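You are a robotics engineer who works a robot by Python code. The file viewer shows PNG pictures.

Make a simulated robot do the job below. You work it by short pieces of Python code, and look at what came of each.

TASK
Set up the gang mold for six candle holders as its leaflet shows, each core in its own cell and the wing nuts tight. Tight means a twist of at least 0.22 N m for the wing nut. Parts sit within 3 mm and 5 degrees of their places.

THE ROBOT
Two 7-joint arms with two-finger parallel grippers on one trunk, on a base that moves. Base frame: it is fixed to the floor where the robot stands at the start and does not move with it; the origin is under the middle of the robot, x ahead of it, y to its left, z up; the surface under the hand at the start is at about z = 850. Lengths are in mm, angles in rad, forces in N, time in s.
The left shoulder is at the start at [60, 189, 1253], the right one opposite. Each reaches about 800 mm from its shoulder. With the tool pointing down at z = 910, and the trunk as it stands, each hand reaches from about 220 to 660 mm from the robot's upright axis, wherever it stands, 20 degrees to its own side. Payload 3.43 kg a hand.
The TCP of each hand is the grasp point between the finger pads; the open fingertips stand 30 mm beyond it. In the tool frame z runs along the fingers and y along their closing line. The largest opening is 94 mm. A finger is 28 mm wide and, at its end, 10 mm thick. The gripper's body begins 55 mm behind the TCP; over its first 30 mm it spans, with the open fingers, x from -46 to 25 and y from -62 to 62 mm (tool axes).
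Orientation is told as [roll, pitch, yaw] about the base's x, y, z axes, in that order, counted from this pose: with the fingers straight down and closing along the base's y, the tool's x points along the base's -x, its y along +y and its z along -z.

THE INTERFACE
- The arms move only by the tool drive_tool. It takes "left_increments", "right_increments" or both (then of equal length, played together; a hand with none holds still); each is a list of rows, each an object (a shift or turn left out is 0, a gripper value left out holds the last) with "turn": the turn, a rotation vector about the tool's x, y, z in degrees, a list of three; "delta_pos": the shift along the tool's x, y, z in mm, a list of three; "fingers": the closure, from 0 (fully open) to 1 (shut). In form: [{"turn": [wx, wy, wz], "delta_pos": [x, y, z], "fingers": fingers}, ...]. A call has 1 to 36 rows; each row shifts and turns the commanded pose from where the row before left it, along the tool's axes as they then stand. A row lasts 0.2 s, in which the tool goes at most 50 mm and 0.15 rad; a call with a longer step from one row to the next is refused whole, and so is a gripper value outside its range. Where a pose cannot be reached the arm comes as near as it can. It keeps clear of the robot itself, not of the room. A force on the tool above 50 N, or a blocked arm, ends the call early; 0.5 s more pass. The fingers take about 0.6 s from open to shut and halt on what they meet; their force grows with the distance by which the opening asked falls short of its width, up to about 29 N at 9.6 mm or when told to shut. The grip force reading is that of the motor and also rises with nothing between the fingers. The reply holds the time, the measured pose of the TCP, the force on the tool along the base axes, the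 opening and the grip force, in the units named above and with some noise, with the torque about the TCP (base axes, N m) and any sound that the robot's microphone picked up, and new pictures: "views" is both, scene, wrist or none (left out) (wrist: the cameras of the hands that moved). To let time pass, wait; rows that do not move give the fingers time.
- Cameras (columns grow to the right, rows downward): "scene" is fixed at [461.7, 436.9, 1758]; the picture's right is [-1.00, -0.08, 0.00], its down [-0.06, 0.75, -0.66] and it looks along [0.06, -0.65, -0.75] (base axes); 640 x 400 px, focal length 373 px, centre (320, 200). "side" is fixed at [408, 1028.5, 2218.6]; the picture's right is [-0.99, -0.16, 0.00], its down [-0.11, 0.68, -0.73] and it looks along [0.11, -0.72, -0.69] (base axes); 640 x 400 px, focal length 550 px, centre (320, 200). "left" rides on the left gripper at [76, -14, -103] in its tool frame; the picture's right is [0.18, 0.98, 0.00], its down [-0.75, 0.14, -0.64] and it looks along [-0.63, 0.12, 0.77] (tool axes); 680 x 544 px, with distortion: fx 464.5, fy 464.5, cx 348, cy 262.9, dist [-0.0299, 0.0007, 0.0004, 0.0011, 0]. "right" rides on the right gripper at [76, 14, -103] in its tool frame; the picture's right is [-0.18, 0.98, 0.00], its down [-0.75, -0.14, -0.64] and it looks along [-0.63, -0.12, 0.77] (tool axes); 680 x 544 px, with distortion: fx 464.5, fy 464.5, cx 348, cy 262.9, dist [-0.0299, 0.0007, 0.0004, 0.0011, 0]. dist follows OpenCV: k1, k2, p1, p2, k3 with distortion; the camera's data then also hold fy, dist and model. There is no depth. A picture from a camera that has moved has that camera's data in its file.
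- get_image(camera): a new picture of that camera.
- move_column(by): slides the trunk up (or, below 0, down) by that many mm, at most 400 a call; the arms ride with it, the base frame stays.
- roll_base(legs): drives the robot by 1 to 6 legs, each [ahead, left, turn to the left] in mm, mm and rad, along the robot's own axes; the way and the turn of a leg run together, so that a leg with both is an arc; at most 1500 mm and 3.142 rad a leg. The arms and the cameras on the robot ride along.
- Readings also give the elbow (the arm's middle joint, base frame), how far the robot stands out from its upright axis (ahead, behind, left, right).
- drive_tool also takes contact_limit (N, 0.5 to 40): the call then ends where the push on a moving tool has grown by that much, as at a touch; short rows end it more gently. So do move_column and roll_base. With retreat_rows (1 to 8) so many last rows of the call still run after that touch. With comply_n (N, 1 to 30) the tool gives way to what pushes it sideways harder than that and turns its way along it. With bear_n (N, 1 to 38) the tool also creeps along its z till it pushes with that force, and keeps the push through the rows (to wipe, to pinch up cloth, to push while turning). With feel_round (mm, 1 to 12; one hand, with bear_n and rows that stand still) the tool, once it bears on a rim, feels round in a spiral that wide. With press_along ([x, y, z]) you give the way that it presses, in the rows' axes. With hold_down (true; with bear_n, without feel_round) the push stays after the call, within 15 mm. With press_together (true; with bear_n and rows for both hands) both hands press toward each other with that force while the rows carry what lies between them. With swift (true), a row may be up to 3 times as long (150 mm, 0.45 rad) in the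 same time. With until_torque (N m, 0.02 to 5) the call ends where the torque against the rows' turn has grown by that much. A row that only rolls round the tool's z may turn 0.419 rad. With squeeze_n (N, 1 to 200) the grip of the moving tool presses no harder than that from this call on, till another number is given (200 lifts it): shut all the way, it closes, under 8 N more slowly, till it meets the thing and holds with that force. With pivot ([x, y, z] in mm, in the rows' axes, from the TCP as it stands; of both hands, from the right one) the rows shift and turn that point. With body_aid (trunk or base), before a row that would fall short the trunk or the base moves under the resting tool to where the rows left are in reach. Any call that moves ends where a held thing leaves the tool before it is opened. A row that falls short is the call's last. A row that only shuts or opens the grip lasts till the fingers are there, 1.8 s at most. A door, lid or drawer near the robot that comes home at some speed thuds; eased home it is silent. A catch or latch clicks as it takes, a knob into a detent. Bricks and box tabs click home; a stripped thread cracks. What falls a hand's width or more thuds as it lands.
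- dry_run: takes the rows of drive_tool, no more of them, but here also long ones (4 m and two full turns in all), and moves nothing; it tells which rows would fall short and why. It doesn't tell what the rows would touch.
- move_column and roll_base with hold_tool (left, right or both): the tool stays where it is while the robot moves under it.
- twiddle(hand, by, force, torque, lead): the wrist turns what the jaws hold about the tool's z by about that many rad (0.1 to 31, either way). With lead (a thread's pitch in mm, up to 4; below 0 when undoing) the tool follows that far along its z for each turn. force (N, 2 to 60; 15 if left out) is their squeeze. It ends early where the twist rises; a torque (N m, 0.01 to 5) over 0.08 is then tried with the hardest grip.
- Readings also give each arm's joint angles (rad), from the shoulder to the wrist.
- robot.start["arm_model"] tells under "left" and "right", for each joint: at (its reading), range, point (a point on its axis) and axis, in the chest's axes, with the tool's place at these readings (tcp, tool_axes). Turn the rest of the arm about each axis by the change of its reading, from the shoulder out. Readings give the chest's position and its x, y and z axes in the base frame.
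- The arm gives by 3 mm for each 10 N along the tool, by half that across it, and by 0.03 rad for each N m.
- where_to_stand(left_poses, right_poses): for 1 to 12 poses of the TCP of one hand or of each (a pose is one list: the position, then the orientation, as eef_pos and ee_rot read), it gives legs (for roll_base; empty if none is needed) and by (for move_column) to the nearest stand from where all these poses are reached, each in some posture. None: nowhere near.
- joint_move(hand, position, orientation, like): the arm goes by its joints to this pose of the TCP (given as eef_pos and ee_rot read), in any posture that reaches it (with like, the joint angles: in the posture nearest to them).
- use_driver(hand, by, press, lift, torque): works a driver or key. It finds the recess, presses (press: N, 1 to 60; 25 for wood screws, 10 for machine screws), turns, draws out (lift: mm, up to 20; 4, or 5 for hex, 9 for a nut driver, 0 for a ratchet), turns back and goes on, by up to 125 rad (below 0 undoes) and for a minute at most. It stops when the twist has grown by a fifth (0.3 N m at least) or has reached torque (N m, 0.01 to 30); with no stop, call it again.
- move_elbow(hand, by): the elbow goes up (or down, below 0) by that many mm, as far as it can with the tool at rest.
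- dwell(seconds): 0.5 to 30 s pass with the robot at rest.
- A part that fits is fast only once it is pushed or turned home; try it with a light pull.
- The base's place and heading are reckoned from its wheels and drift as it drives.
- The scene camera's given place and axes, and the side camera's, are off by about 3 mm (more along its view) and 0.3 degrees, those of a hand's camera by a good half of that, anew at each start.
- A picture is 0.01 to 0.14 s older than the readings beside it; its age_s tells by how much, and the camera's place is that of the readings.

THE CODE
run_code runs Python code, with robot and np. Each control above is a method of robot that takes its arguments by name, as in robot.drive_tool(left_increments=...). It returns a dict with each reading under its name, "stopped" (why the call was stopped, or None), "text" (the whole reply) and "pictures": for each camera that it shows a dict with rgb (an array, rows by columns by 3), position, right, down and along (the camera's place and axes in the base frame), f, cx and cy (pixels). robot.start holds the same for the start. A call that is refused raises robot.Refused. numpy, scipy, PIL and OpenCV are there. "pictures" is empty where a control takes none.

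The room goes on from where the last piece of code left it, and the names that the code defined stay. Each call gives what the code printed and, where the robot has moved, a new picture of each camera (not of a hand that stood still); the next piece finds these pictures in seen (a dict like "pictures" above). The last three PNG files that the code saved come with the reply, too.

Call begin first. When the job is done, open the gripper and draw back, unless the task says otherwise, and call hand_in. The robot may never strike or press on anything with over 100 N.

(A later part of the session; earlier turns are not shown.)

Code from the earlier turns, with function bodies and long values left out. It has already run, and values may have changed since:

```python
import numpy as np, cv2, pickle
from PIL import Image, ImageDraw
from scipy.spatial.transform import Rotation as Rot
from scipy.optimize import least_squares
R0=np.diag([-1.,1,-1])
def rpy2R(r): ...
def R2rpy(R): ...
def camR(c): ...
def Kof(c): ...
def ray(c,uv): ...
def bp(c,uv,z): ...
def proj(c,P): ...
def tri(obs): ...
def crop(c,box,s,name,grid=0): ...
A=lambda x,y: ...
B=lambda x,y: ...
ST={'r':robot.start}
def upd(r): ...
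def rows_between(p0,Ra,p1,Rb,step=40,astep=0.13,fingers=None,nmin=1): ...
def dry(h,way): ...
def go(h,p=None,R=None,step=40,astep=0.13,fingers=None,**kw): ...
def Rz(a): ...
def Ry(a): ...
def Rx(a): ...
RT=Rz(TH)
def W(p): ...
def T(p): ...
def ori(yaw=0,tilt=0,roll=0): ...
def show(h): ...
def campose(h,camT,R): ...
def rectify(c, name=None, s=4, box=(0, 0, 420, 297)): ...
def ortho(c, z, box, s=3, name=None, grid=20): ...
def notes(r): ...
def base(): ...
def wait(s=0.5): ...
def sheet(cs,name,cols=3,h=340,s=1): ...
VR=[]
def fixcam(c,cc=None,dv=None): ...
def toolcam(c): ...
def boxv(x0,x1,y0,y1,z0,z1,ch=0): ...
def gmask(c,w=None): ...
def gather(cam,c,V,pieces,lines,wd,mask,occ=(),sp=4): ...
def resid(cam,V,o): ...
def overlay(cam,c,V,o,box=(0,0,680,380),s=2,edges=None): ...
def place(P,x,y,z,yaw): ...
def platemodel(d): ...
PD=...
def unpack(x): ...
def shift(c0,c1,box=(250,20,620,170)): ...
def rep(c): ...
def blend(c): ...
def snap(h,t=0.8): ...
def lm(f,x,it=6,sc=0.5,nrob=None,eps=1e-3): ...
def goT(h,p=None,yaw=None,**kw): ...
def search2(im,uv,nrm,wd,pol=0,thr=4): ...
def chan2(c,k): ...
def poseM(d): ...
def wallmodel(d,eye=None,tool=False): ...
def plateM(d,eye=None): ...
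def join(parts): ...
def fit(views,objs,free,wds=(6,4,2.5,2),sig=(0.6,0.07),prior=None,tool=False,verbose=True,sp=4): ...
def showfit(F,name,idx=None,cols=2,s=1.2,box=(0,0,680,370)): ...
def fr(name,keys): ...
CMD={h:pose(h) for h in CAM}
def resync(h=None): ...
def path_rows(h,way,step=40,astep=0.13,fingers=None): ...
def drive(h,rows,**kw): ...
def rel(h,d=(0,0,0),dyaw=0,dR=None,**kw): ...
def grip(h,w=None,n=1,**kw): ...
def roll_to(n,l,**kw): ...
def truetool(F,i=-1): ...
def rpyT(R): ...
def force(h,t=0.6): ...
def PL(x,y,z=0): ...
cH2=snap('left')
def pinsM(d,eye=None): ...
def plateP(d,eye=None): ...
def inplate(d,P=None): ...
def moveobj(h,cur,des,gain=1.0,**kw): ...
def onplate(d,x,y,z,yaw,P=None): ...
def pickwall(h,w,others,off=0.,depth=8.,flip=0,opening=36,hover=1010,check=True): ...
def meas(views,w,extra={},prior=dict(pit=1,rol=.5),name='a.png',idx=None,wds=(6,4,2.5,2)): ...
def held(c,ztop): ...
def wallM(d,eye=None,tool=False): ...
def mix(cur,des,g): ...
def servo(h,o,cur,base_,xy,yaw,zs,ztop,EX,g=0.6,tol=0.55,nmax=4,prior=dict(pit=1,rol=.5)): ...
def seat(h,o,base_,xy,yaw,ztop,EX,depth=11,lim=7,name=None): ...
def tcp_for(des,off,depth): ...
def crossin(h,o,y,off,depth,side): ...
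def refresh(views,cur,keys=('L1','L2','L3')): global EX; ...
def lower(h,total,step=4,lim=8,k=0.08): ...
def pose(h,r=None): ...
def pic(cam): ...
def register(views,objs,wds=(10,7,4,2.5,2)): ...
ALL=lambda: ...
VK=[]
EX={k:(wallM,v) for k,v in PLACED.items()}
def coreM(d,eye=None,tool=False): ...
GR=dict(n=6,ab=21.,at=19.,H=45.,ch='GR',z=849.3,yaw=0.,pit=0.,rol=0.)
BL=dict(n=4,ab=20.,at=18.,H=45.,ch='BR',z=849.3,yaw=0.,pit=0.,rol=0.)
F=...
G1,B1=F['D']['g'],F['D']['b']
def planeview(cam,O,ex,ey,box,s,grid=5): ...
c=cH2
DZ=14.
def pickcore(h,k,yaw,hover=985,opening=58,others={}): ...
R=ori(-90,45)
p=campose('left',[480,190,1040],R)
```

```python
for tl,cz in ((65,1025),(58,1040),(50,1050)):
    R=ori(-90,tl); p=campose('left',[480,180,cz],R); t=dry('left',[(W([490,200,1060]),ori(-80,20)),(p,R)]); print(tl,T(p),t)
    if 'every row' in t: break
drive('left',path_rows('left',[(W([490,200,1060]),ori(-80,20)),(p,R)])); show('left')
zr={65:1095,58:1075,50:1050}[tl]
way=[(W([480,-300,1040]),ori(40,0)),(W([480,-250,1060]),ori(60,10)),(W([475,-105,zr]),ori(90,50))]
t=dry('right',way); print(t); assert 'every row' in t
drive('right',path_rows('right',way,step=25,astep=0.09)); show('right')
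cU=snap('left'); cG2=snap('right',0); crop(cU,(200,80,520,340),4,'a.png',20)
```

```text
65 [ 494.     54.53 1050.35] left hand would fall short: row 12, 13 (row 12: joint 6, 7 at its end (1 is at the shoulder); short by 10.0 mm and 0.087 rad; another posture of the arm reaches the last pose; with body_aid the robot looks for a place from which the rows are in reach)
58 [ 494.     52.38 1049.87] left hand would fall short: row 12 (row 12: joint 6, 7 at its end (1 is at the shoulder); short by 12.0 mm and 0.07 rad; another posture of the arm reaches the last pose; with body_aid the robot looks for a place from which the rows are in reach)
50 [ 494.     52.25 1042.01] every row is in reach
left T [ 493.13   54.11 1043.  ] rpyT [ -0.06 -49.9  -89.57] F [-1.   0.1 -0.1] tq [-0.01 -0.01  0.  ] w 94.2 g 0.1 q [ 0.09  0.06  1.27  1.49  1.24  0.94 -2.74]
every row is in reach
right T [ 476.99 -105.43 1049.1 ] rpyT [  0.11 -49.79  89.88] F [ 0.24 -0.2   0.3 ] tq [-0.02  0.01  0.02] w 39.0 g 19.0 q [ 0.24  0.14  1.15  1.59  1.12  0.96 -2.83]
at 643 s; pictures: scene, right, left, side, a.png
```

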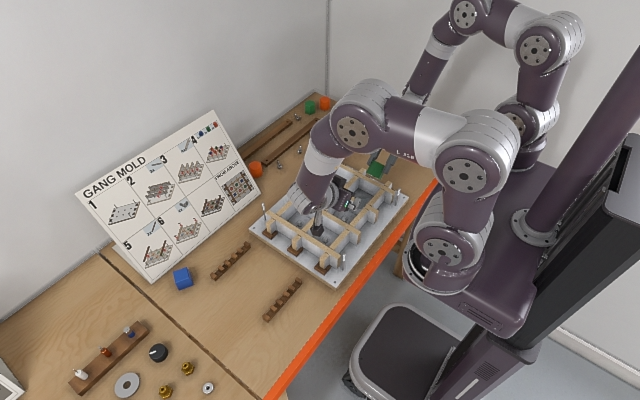

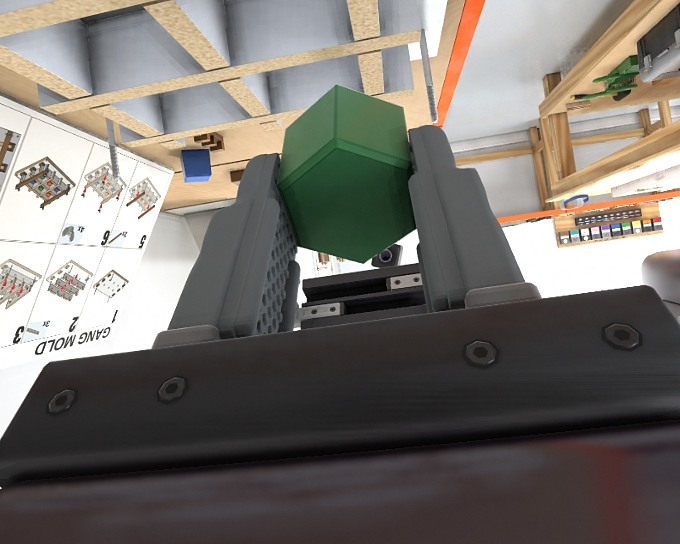

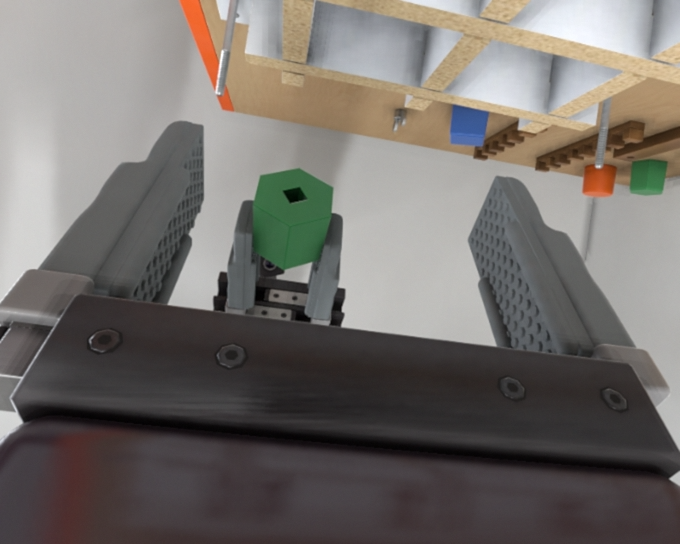

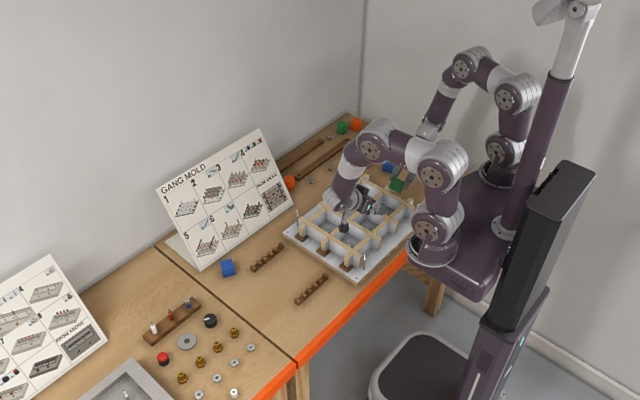

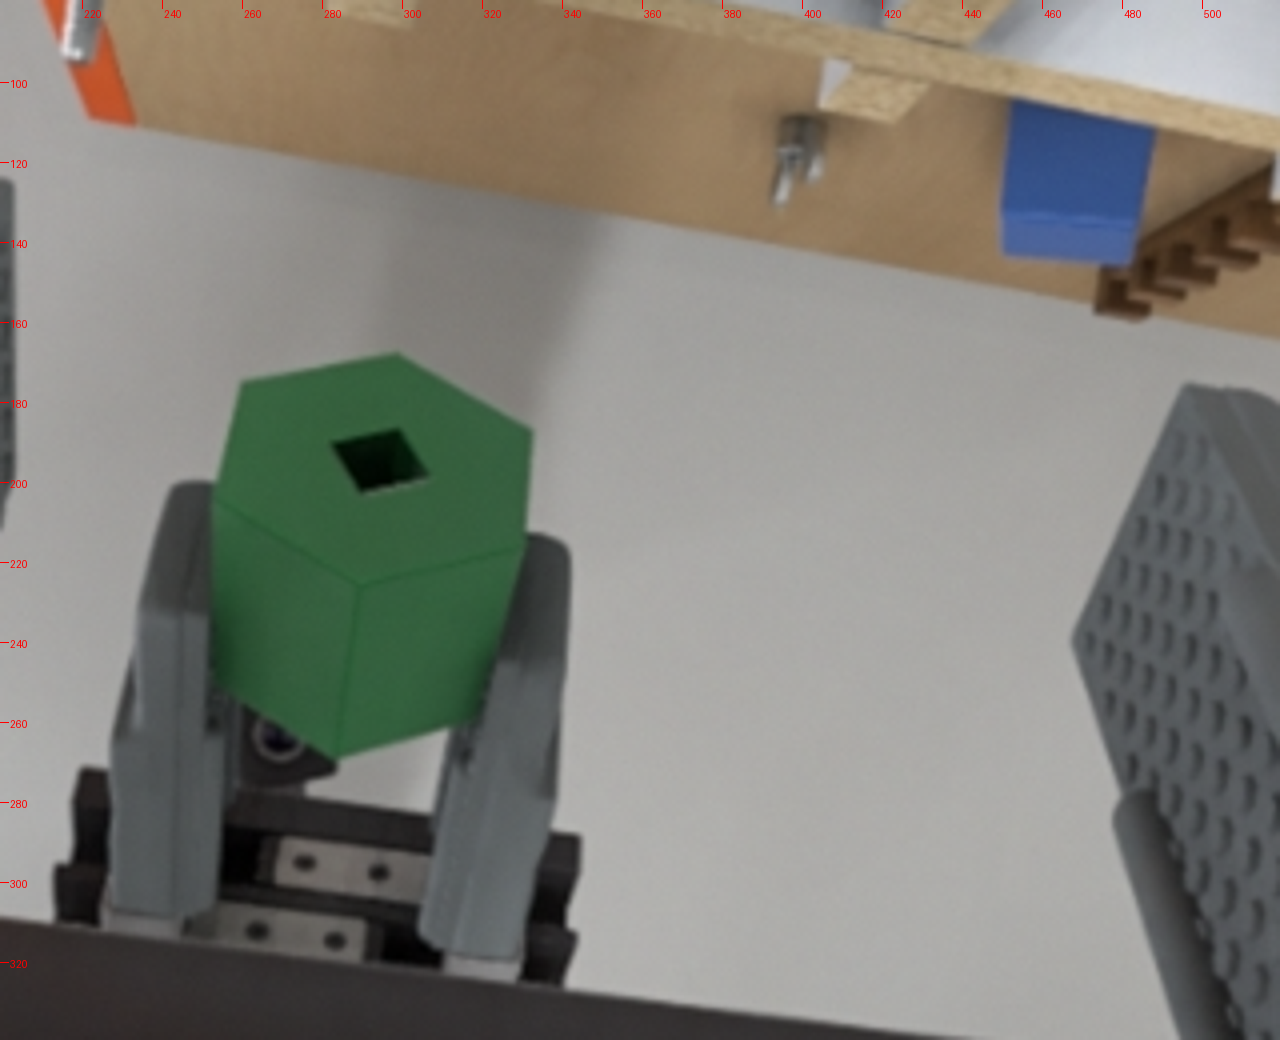

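```python
def socket(cU,cG,depth,name='a.png'):
    Q=cG['R']@R0; O=cG['tcp']+Q@[0,0,-depth]; s=12
    I=np.array(planeview(fixcam(cU),O,Q[:,0],Q[:,1],(-30,30,-30,30),s,0)).astype(np.float32)
    g=I.max(2); ref=np.median(g[240:480,240:480]); m=(g<0.62*ref).astype(np.uint8)
    n,lab,st,cen=cv2.connectedComponentsWithStats(m); k=1+np.argmin([np.hypot(*(c-360))+1e4*(a[4]<4000) for c,a in zip(cen[1:],st[1:])])
    cnt=max(cv2.findContours((lab==k).astype(np.uint8),cv2.RETR_EXTERNAL,cv2.CHAIN_APPROX_NONE)[0],key=len)[:,0].astype(float)
    P=(cnt+.5)/s-30
    def res(x):
        q=(P-x[:2])@Rz(x[2])[:2,:2]; return np.abs(q).max(1)-x[3]
    best=min((least_squares(res,np.r_[P.mean(0),a,5.3],loss='soft_l1',f_scale=.2) for a in (0,22,45,67)),key=lambda r:r.cost)
    x=best.x; ang=(x[2]+45)%90-45
    print('socket centre',x[:2],'angle %.1f'%ang,'side %.2f'%(2*x[3]),'rms %.2f'%np.sqrt(np.mean(best.fun**2)))
    J=Image.fromarray(I.astype(np.uint8)); d=ImageDraw.Draw(J)
    d.polygon([tuple((x[:2]+Rz(ang)[:2,:2]@np.array(v)*x[3]+30)*s) for v in ((1,1),(1,-1),(-1,-1),(-1,1))],outline=(255,255,0))
    J.save(name); return ang,x
def inhand(c,k,yaw):
    held(c,12); c2=dict(c); 
    if k['n']>8: keys='x y z pit rol'
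    else: keys='x y z yaw pit rol'
    F=fit([c],{'w':(coreM,dict(k,x=0.,y=0.,z=-(DZ+39.3),yaw=yaw,pit=0.,rol=0.))},fr('w',keys),sig=None,tool=True,prior=dict(pit=1,rol=1,z=.8),wds=(8,5,3,2))
    return F['D']['w'],F
ih,F=inhand(cG2,GR,30.); showfit(F,'b.png',cols=1,s=3,box=(200,50,500,320))
ang,x=socket(cU,cG2,-ih['z'])
```

```text
N 103 med 0.17 w.x=-0.31(0.11) w.y=-0.15(0.11) w.z=-52.15(0.31) w.yaw=30.01(0.38) w.pit=0.38(0.44) w.rol=0.20(0.49)
socket centre [-1.46 -2.08] angle -30.1 side 10.10 rms 0.10
at 643 s; pictures: b.png, a.png
```

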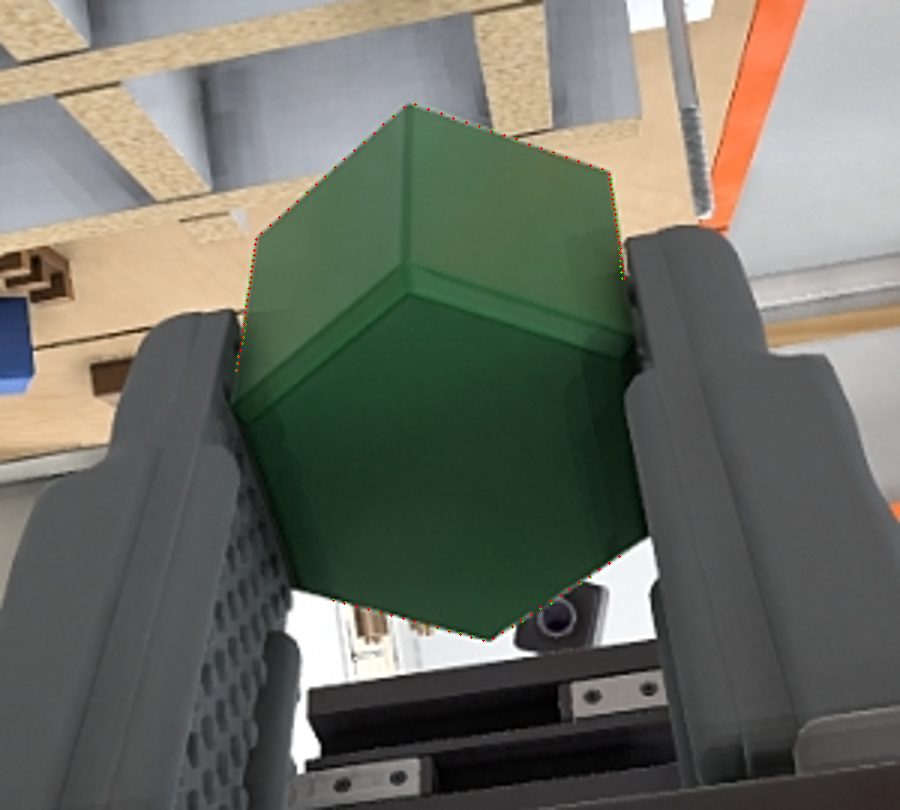

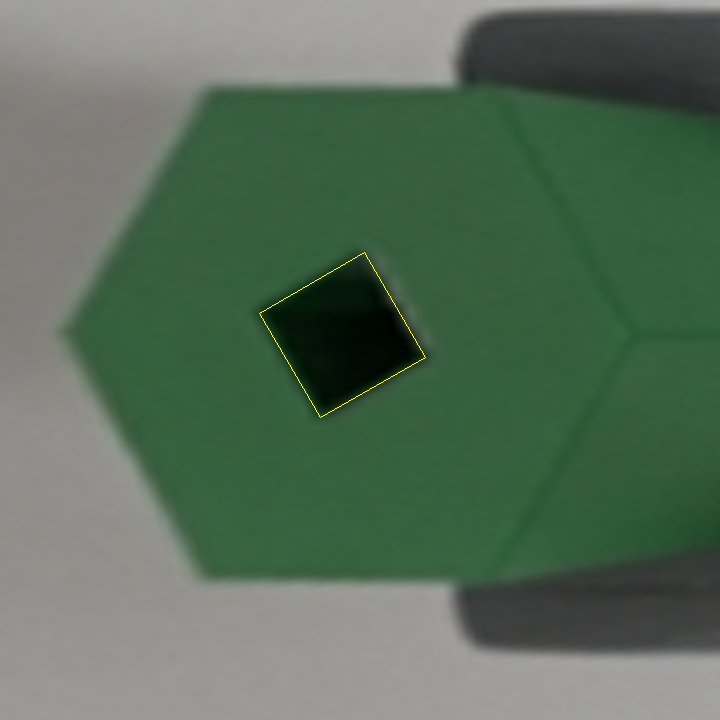

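```python
def corefit(h,k,ih,prior=dict(pit=.3,rol=.3,z=.5,yaw=.5)):
    c=held(snap(h),12)
    Q=RT.T@c['R']@R0; Mi,ti=poseM(ih); t=T(c['tcp'])+Q@ti; e=Rot.from_matrix(Q@Mi).as_euler('xyz',degrees=True)
    k0=dict(k,x=t[0],y=t[1],z=t[2],rol=e[0],pit=e[1],yaw=e[2])
    m=c['mask'].copy(); cv2.fillConvexPoly(m,cv2.convexHull(proj(toolcam(c),coreM(ih,None,True)[0]).astype(np.int32)),1)
    c2=dict(c,mask=cv2.dilate(m,np.ones((5,5),np.uint8))); c2.pop('mask2')
    F=fit([c2],ALL(),[],wds=(6,4,2.5,2),sig=(1.0,0.08),verbose=False)
    p,R=truetool(F); Q=RT.T@R@R0; t=p+Q@ti; e=Rot.from_matrix(Q@Mi).as_euler('xyz',degrees=True)
    return dict(k,x=t[0],y=t[1],z=t[2],rol=e[0],pit=e[1],yaw=e[2]),F
def placecore(h,k,ih,cell,zs=(58,),g=0.6,tol=0.6,nmax=3,first=False):
    Mi,ti=poseM(ih)
    if first:
        des=onplate(k,cell[0],cell[1],75,0); Md,td=poseM(des); Q=Md@Mi.T
        go(h,W(td-Q@ti+[0,0,25]),RT@Q@R0,step=25,astep=0.1); go(h,W(td-Q@ti),step=15)
    cur,F=corefit(h,k,ih); print('start',inplate(cur)-np.r_[cell[0],cell[1],0,0,0,0],F['N'],'%.2f'%F['med'])
    for z in zs:
        for it in range(nmax):
            des=onplate(k,cell[0],cell[1],z,0); d=mix(cur,des,g)
            r=moveobj(h,cur,d,step=4 if z>12 else 1,astep=0.01,contact_limit=5)
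            cur,F=corefit(h,k,ih); e=inplate(cur)-np.r_[cell[0],cell[1],0,0,0,0]
            print('z',z,'err',e,'F',T(ST['r'][h+'_wrist_force']),F['N'],'%.2f'%F['med'])
            if r['stopped']: return cur,F,False
            if np.abs(e[:2]).max()<(tol if z<20 else 1.5): break
    return cur,F,True
ih=dict(ih,yaw=ih['yaw']-60)
drive('right',path_rows('right',[(W([480,-180,1060]),ori(60,10)),(W([500,-150,1040]),ori(30,0))],step=25,astep=0.09))
drive('left',path_rows('left',[(W([490,200,1060]),ori(-80,20)),(W([490,280,1060]),ori(-30,0))]))
cur,F,ok=placecore('right',GR,ih,(-48.03,-96.05),zs=(55,16),first=True)
showfit(F,'a.png',cols=1,s=2)
```

```text
start [-0.25 -1.01 74.91  0.27 -0.03 -0.04] 486 0.24
z 55 err [ 0.51  0.28 55.   -0.22  0.1  -0.12] F [ 0.19  0.46 -0.9 ] 484 0.22
z 16 err [-0.84 -1.52 15.49 -0.22  0.1  -0.04] F [ 0.86 -0.06 -0.6 ] 443 0.22
z 16 err [ 0.31 -0.17 16.15  0.11 -0.03  0.08] F [-0.24  0.2  -0.1 ] 463 0.23
at 660 s; pictures: scene, right, left, side, a.png
```

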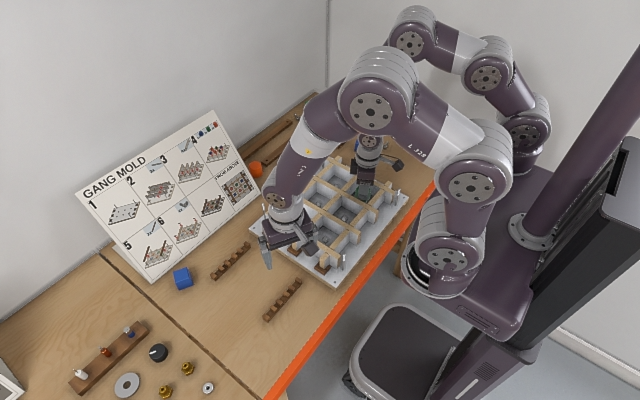

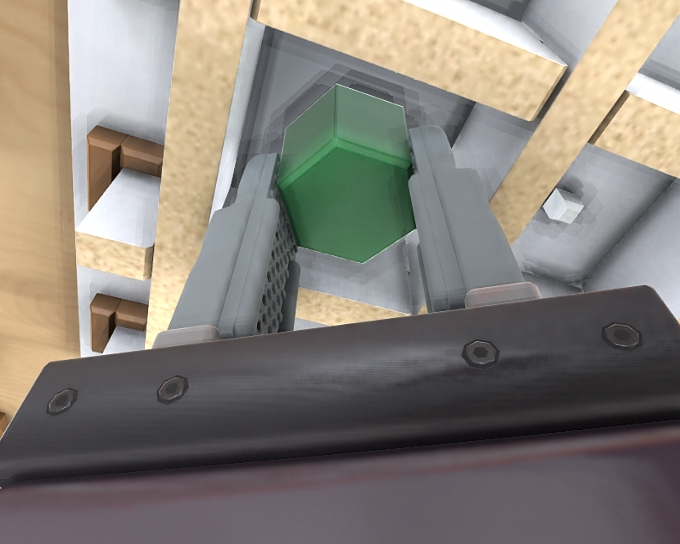

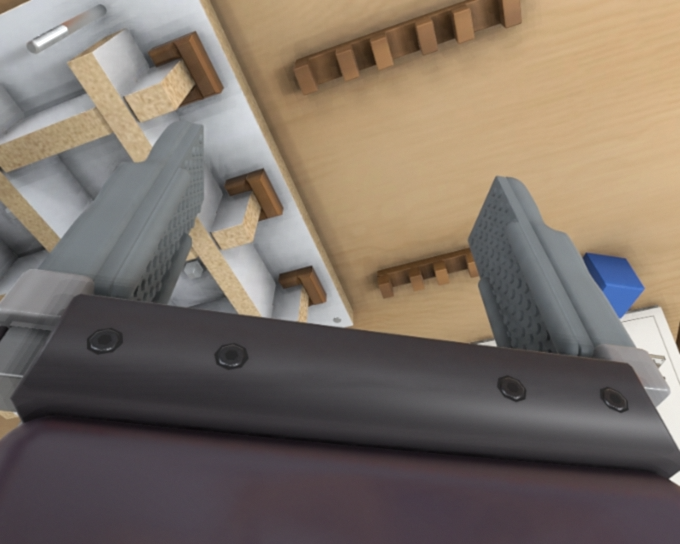

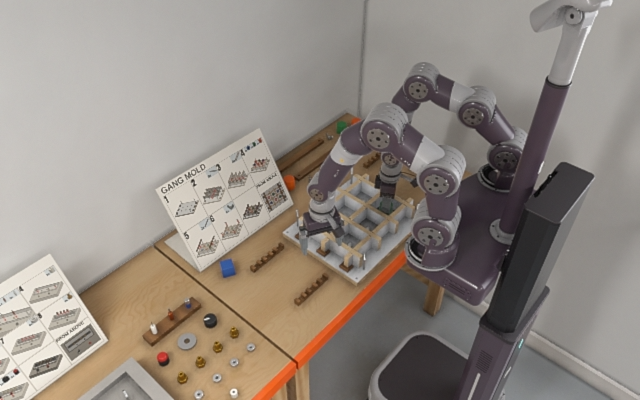

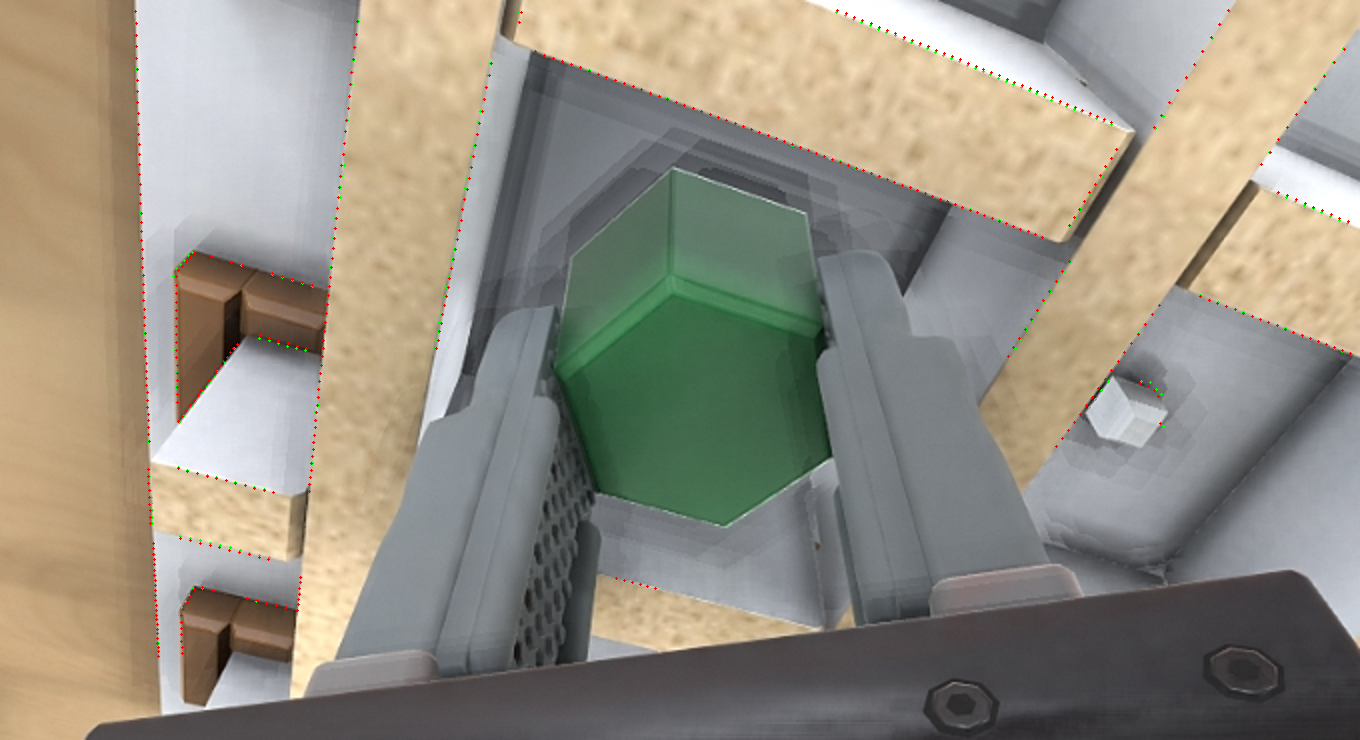

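```python
cell=(-48.03,-96.05)
cur,F,ok=placecore('right',GR,ih,cell,zs=(12,8),nmax=2)
if ok:
    lower('right',12,step=4,lim=6)
    cur,F=corefit('right',GR,ih); print(inplate(cur)-np.r_[cell[0],cell[1],0,0,0,0])
    ih2,F2=inhand(F['views'][0],GR,-30.)
```

```text
start [ 0.26 -0.19 16.14  0.11 -0.03  0.08] 465 0.22
z 12 err [-0.23 -0.21 12.78  0.12 -0.02  0.08] F [-0.09  0.53 -0.6 ] 441 0.21
z 8 err [-0.02  0.15  6.81  0.13 -0.29  0.17] F [ 2.56 -0.55  0.2 ] 432 0.22
[509.51 -85.2  923.7 ] [ 1.91 -1.41  0.2 ] [-0.05 -0.13 -0.01]
[510.03 -84.53 920.9 ] [ 2.56 -1.13  3.3 ] [-0.02 -0.06  0.  ]
  >> stopped in row 3 (right hand): the force on the tool changed by as much as was asked; the commanded pose now lies on the row's line, as far along as the tool got
STOP: stopped in row 3 (right hand): the force on the tool changed by as much as was asked; the commanded pose now lies on the row's line, as far along as the tool got
[510.03 -84.53 920.9 ] [ 2.83 -0.03 -0.2 ] [-0.06 -0.12 -0.02]
[ 0.02  0.17  0.33  0.13 -0.2   0.11]
N 74 med 0.11 w.x=-0.17(0.18) w.y=0.11(0.18) w.z=-52.39(0.33) w.yaw=-29.95(0.52) w.pit=0.44(0.57) w.rol=0.28(0.48)
at 671 s; pictures: scene, right, side
```

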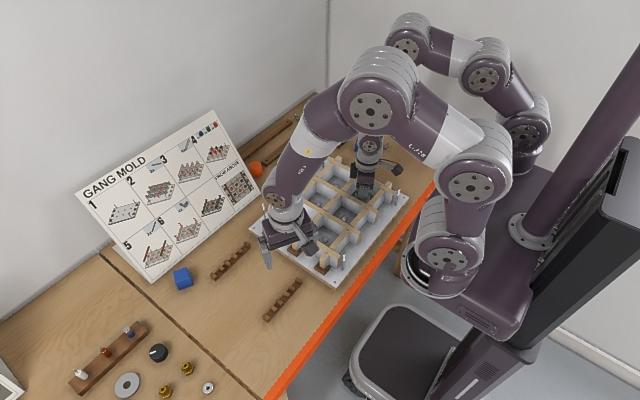

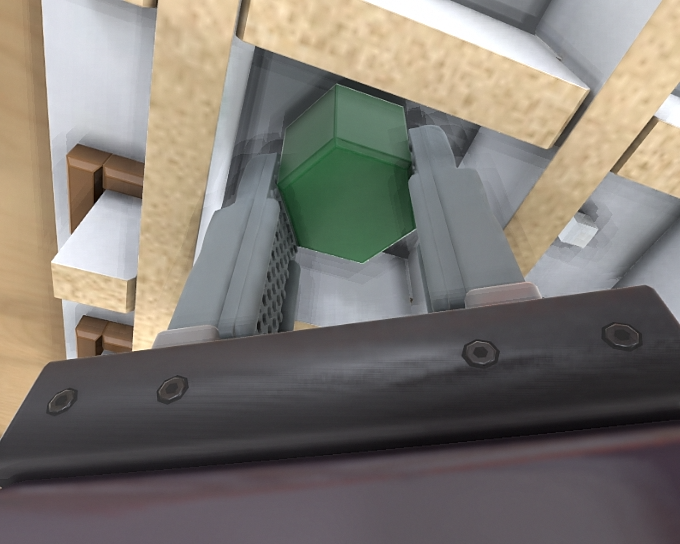

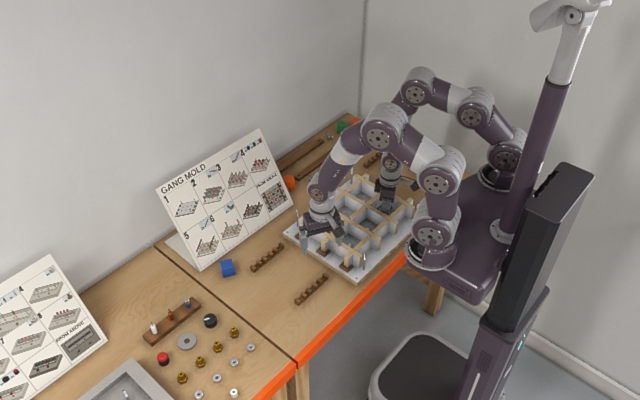

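```python
CORES={}
def release(h,w=46):
    grip(h,w); print(force(h)); r=rel(h,(0,0,25),step=6,contact_limit=5); assert not r['stopped']; rel(h,(0,0,55),step=25)
def finishcore(h,k,ih,cell,name):
    global EX
    cur,F,ok=placecore(h,k,ih,cell,zs=(12,8),nmax=2)
    assert ok
    lower(h,12,step=4,lim=6)
    cur,F=corefit(h,k,ih); e=inplate(cur)-np.r_[cell[0],cell[1],0,0,0,0]; print('seated',e)
    assert abs(e[2])<1.3
    CORES[name]=onplate(k,cell[0],cell[1],0,0); EX[name]=(coreM,CORES[name])
    release(h)
CORES['g1']=onplate(GR,cell[0],cell[1],0,0); EX['g1']=(coreM,CORES['g1'])
release('right')
goT('right',(600,-280,1000),20)
k2=pickcore('right',B1,B1['yaw'],opening=56)
c=snap('right',0); ih,F=inhand(c,BL,0.); showfit(F,'b.png',cols=1,s=2,box=(200,50,500,320))
rel('right',(0,0,50),step=25)
cell=(48.03,-96.05)
cur,F,ok=placecore('right',BL,ih,cell,zs=(55,16),first=True)
```

```text
(array([0.73, 0.33, 0.2 ]), array([-0.02, -0.02,  0.04]))
N 140 med 0.18 w.x=653.50(0.07) w.y=-311.08(0.05) w.yaw=20.03(0.18)
hover [ 647.44 -310.46  930.77]
Traceback (most recent call last):
  File "code71", line 17, in <module>
    k2=pickcore('right',B1,B1['yaw'],opening=56)
  File "code66", line 11, in pickcore
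    assert F['med']<0.5 and np.hypot(k2['x']-p[0],k2['y']-p[1])<6
           ^^^^^^^^^^^^^^^^^^^^^^^^^^^^^^^^^^^^^^^^^^^^^^^^^^^^^^
AssertionError
at 682 s; pictures: scene, right, side
```

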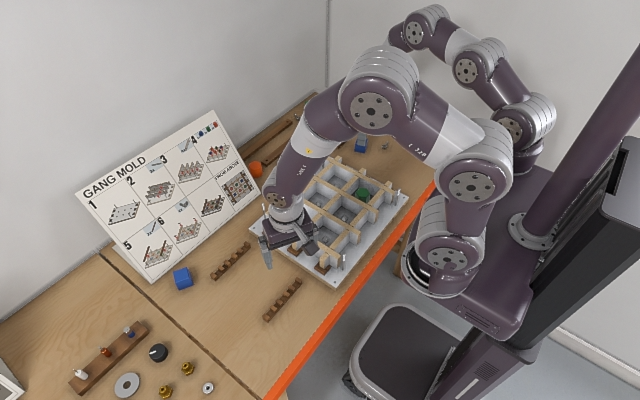

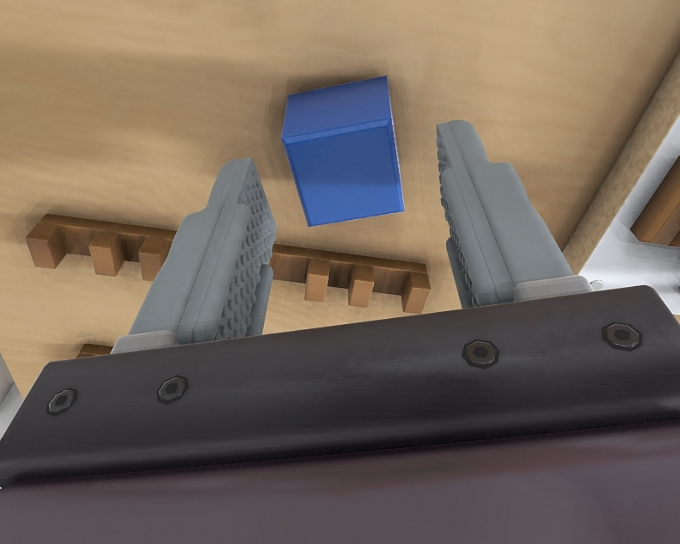

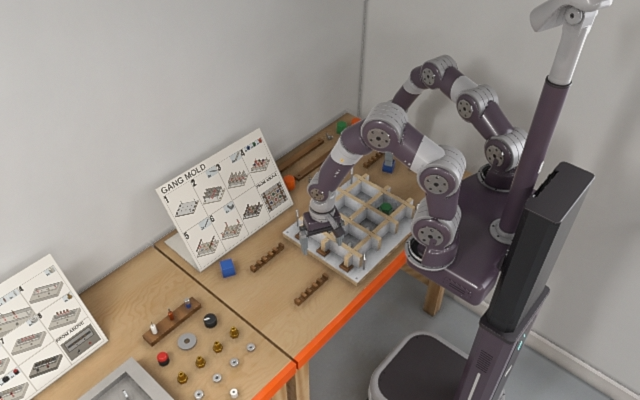

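```python
print(T(CMD['right'][0]),T(pose('right')[0])); resync('right')
k2=pickcore('right',B1,B1['yaw'],hover=935,opening=56)
c=snap('right',0); ih,F=inhand(c,BL,0.); showfit(F,'b.png',cols=1,s=2,box=(200,50,500,320))
rel('right',(0,0,50),step=25)
cell=(48.03,-96.05)
cur,F,ok=placecore('right',BL,ih,cell,zs=(55,16),first=True)
```

```text
[ 651.84 -310.84  928.97] [ 647.09 -311.57  931.  ]
N 146 med 0.16 w.x=652.95(0.06) w.y=-310.59(0.04) w.yaw=19.76(0.16)
hover [ 653.24 -309.76  926.93]
N 171 med 0.34 w.x=653.54(0.06) w.y=-310.22(0.04)
at [ 653.79 -311.05  904.24]
(array([ 0.03,  0.72, -0.2 ]), array([-0.02, -0.  ,  0.01]))
right T [ 652.88 -311.08  903.5 ] rpyT [ 0.17  0.06 19.98] F [ 0.03  0.72 -0.2 ] tq [-0.02 -0.    0.01] w 36.8 g 18.9 q [ 0.25  1.16  0.14  1.33  0.01  0.52 -0.61]
(array([-0.24,  0.2 , -0.6 ]), array([0.01, 0.02, 0.02]))
right T [ 654.64 -312.81  973.7 ] rpyT [ 0.17  0.06 19.98] F [-0.24  0.2  -0.6 ] tq [0.01 0.02 0.02] w 36.8 g 19.2 q [ 0.25  0.98  0.12  1.43  0.01  0.61 -0.62]
N 115 med 0.07 w.x=0.40(0.11) w.y=-0.07(0.14) w.z=-53.56(0.22) w.yaw=-0.29(0.29) w.pit=-0.67(0.37) w.rol=-0.15(0.20)
start [ 0.37 -0.3  74.9  -0.06  0.25 -0.13] 390 0.18
z 55 err [ 0.75  0.46 54.82 -0.03 -0.04  0.15] F [-1.   0.1 -1.1] 429 0.21
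z 16 err [ 1.13 -0.02 15.87 -0.08 -0.12  0.18] F [ 0.82 -0.2  -1.3 ] 390 0.20
z 16 err [-0.14  0.13 15.88 -0.07 -0.09  0.18] F [-0.3  -0.65 -1.4 ] 392 0.23
at 702 s; pictures: scene, right, side, b.png
```

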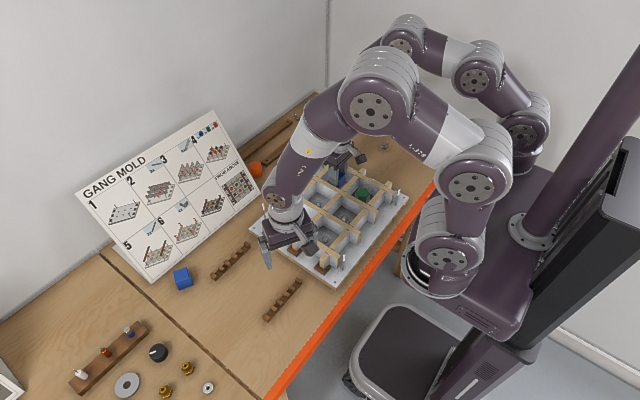

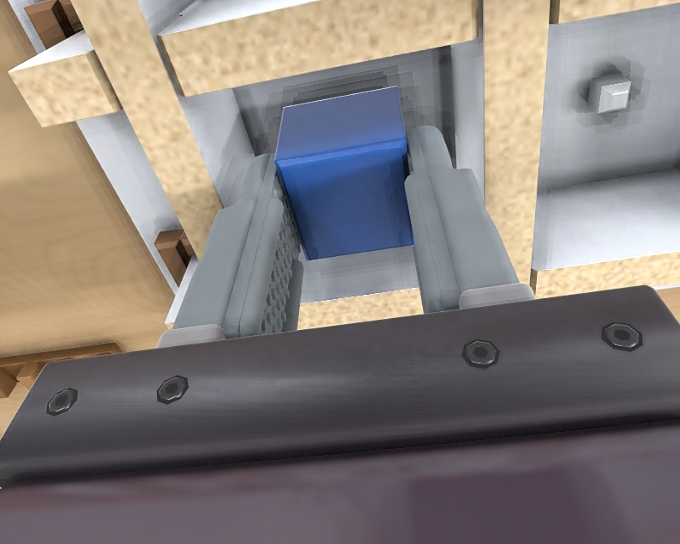

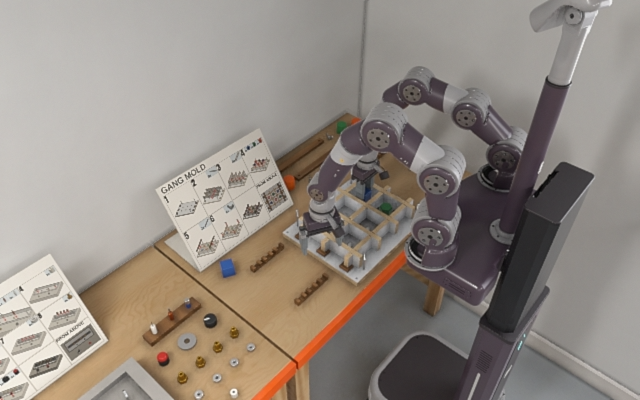

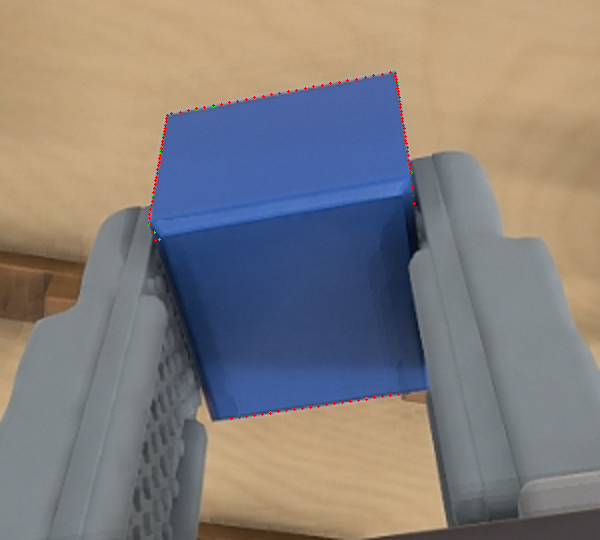

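```python
finishcore('right',BL,ih,cell,'b1')
grip('right',94); goT('right',(480,-130,1070),10); goT('left',(470,140,1070),-20)
roll_to(250,0)
F=register([snap('left'),snap('right',0)],ALL()); showfit(F,'a.png')
goT('left',(660,380,1010),0); VK=[snap('left')]
goT('left',(710,400,985),-25); VK.append(snap('left'))
sheet([ortho(fixcam(c),888.6,(690,800,370,480),4) for c in VK],'b.png',2)
```

```text
start [-0.11  0.14 15.88 -0.07 -0.1   0.18] 392 0.22
z 12 err [-0.72  1.28 12.22 -0.08 -0.1   0.17] F [ 0.71 -0.97 -0.9 ] 409 0.23
z 12 err [-0.68  1.1  12.25 -0.08  0.31 -0.14] F [ 0.48  0.18 -1.  ] 405 0.25
z 8 err [ 0.63 -0.49  7.66  0.24  0.05 -0.23] F [0.32 0.43 0.4 ] 395 0.21
z 8 err [ 0.01 -0.51  8.84  0.21 -0.15 -0.14] F [ 3.26  1.76 -1.8 ] 398 0.24
[605.71 -88.03 926.5 ] [1.97 2.72 0.7 ] [ 0.07 -0.1   0.  ]
[604.9  -88.06 923.  ] [2.05 1.25 0.6 ] [ 0.1  -0.11 -0.03]
  >> stopped in row 4 (right hand): the force on the tool changed by as much as was asked; the commanded pose now lies on the row's line, as far along as the tool got
STOP: stopped in row 4 (right hand): the force on the tool changed by as much as was asked; the commanded pose now lies on the row's line, as far along as the tool got
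[604.73 -88.16 922.9 ] [ 2.34  1.54 -1.  ] [ 0.07 -0.08  0.03]
seated [-0.01 -0.51  0.67  0.18 -0.41  0.05]
(array([-0.08, -0.64,  0.3 ]), array([ 0.04, -0.01,  0.  ]))
base [250.85  -0.59  -0.69] None
register: med 0.20 N 1103 yaw -0.01 shift [ 2.27 -0.18 -0.33] scatter [0.09 0.14 0.24]
at 734 s; pictures: scene, right, left, side, a.png, b.png
```

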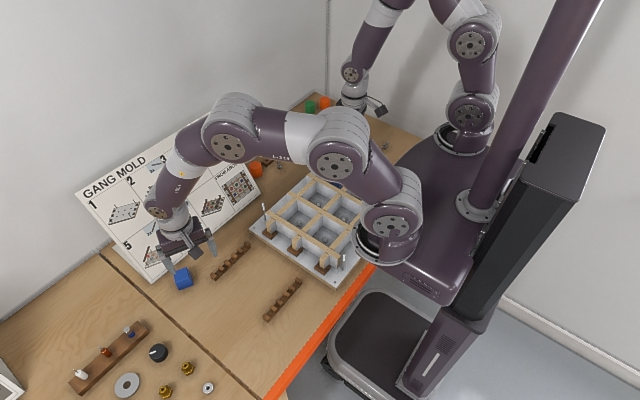

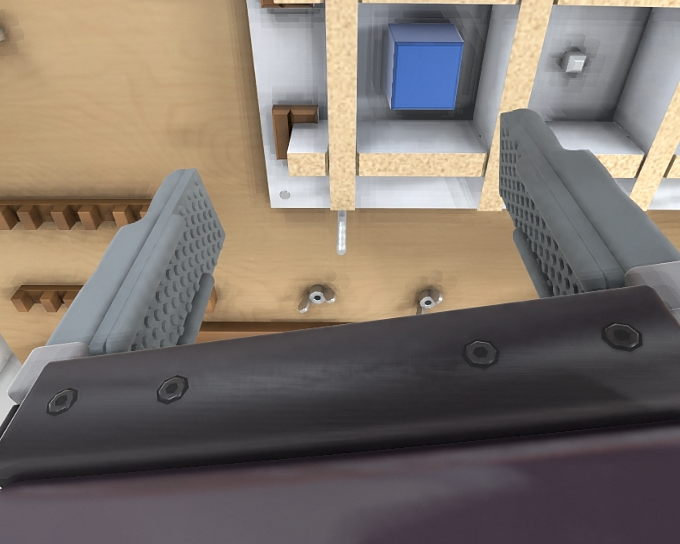

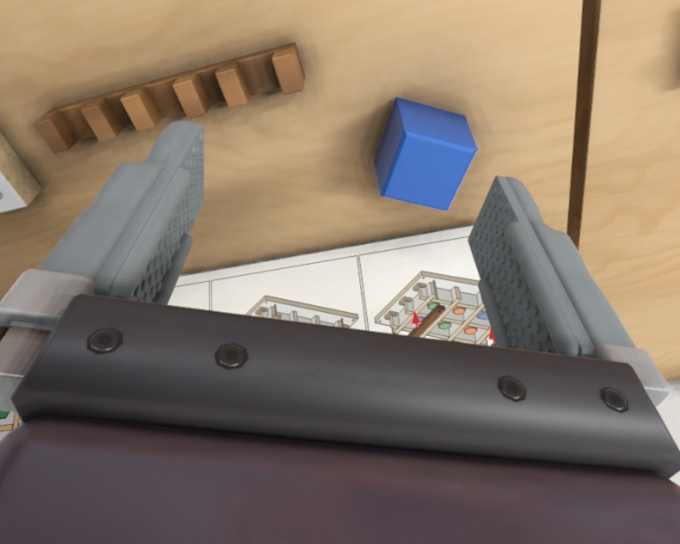

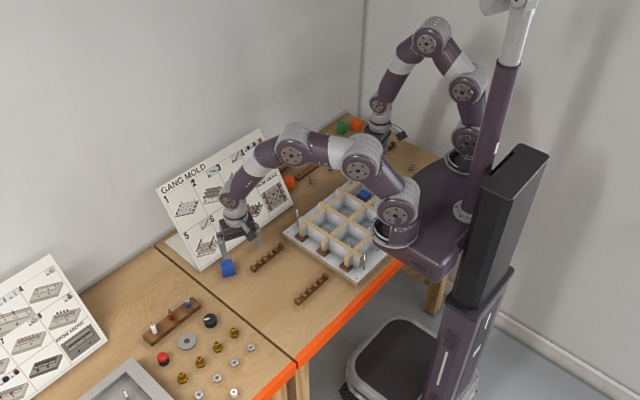

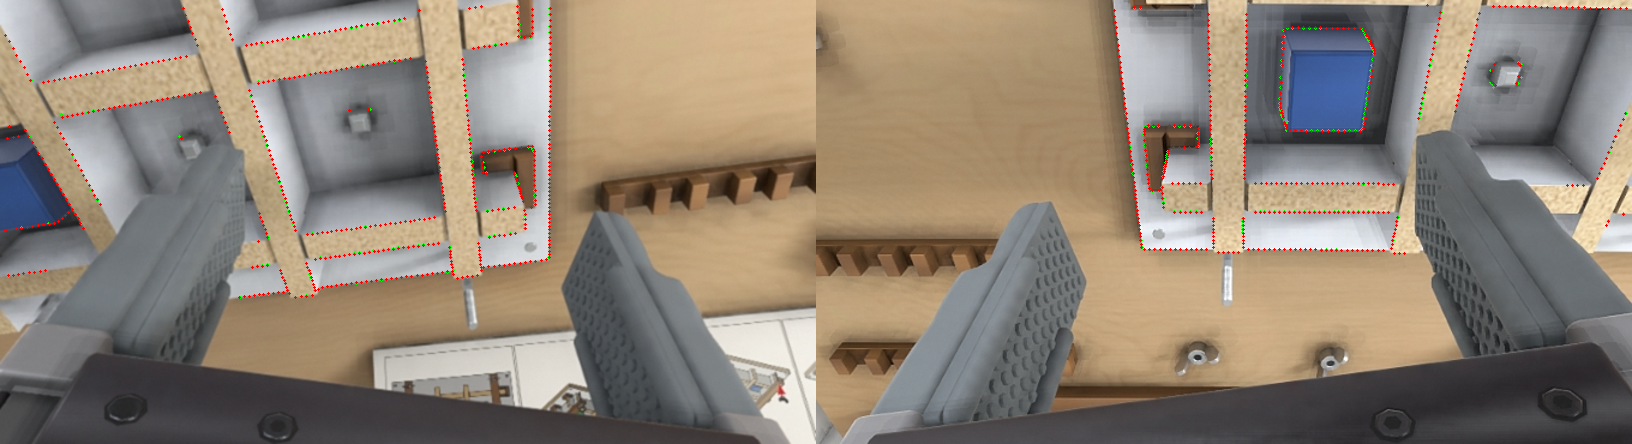

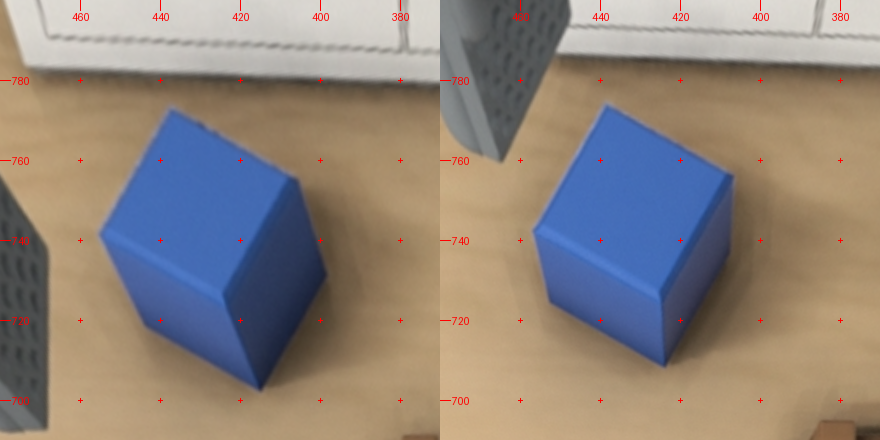

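```python
F=fit(VK,{'w':(coreM,dict(BL,x=750.,y=431.,yaw=-29.))},fr('w','x y yaw')); B2=F['D']['w']
k2=pickcore('left',B2,B2['yaw'],hover=960,opening=56)
c=snap('left',0); ih,F=inhand(c,BL,0.); showfit(F,'b.png',cols=1,s=2,box=(200,50,500,320))
goT('left',(650,330,1020),-40,step=25)
q=PL(-48,96)
print(dry('left',[(W([q[0],q[1],1020]),ori(-91)),(W([q[0],q[1],920]),ori(-91))]))
```

```text
N 186 med 0.09 w.x=749.56(0.68) w.y=431.32(0.64) w.yaw=-29.71(0.30)
N 138 med 0.1 w.x=749.81(0.06) w.y=431.10(0.05) w.yaw=-29.85(0.17)
hover [749.26 432.26 929.31]
N 159 med 0.27 w.x=750.25(0.06) w.y=430.85(0.04)
at [750.75 430.15 901.98]
(array([-0.92, -0.21,  0.6 ]), array([ 0.03,  0.01, -0.02]))
left T [751.92 430.31 902.7 ] rpyT [ -0.     0.06 -29.94] F [-0.92 -0.21  0.6 ] tq [ 0.03  0.01 -0.02] w 37.1 g 19.2 q [ 0.52  1.09  0.46  0.92 -0.    0.68 -1.03]
(array([ 0.12, -0.39, -1.2 ]), array([ 0.01, -0.01, -0.01]))
left T [750.52 428.76 972.8 ] rpyT [  0.     0.17 -29.94] F [ 0.12 -0.39 -1.2 ] tq [ 0.01 -0.01 -0.01] w 37.1 g 19.4 q [ 0.52  0.9   0.46  1.03 -0.    0.75 -1.03]
N 95 med 0.11 w.x=-0.45(0.14) w.y=-0.26(0.11) w.z=-52.72(0.37) w.yaw=0.09(0.31) w.pit=-0.35(0.55) w.rol=-0.27(0.31)
every row is in reach
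at 745 s; pictures: scene, left, side, b.png
```

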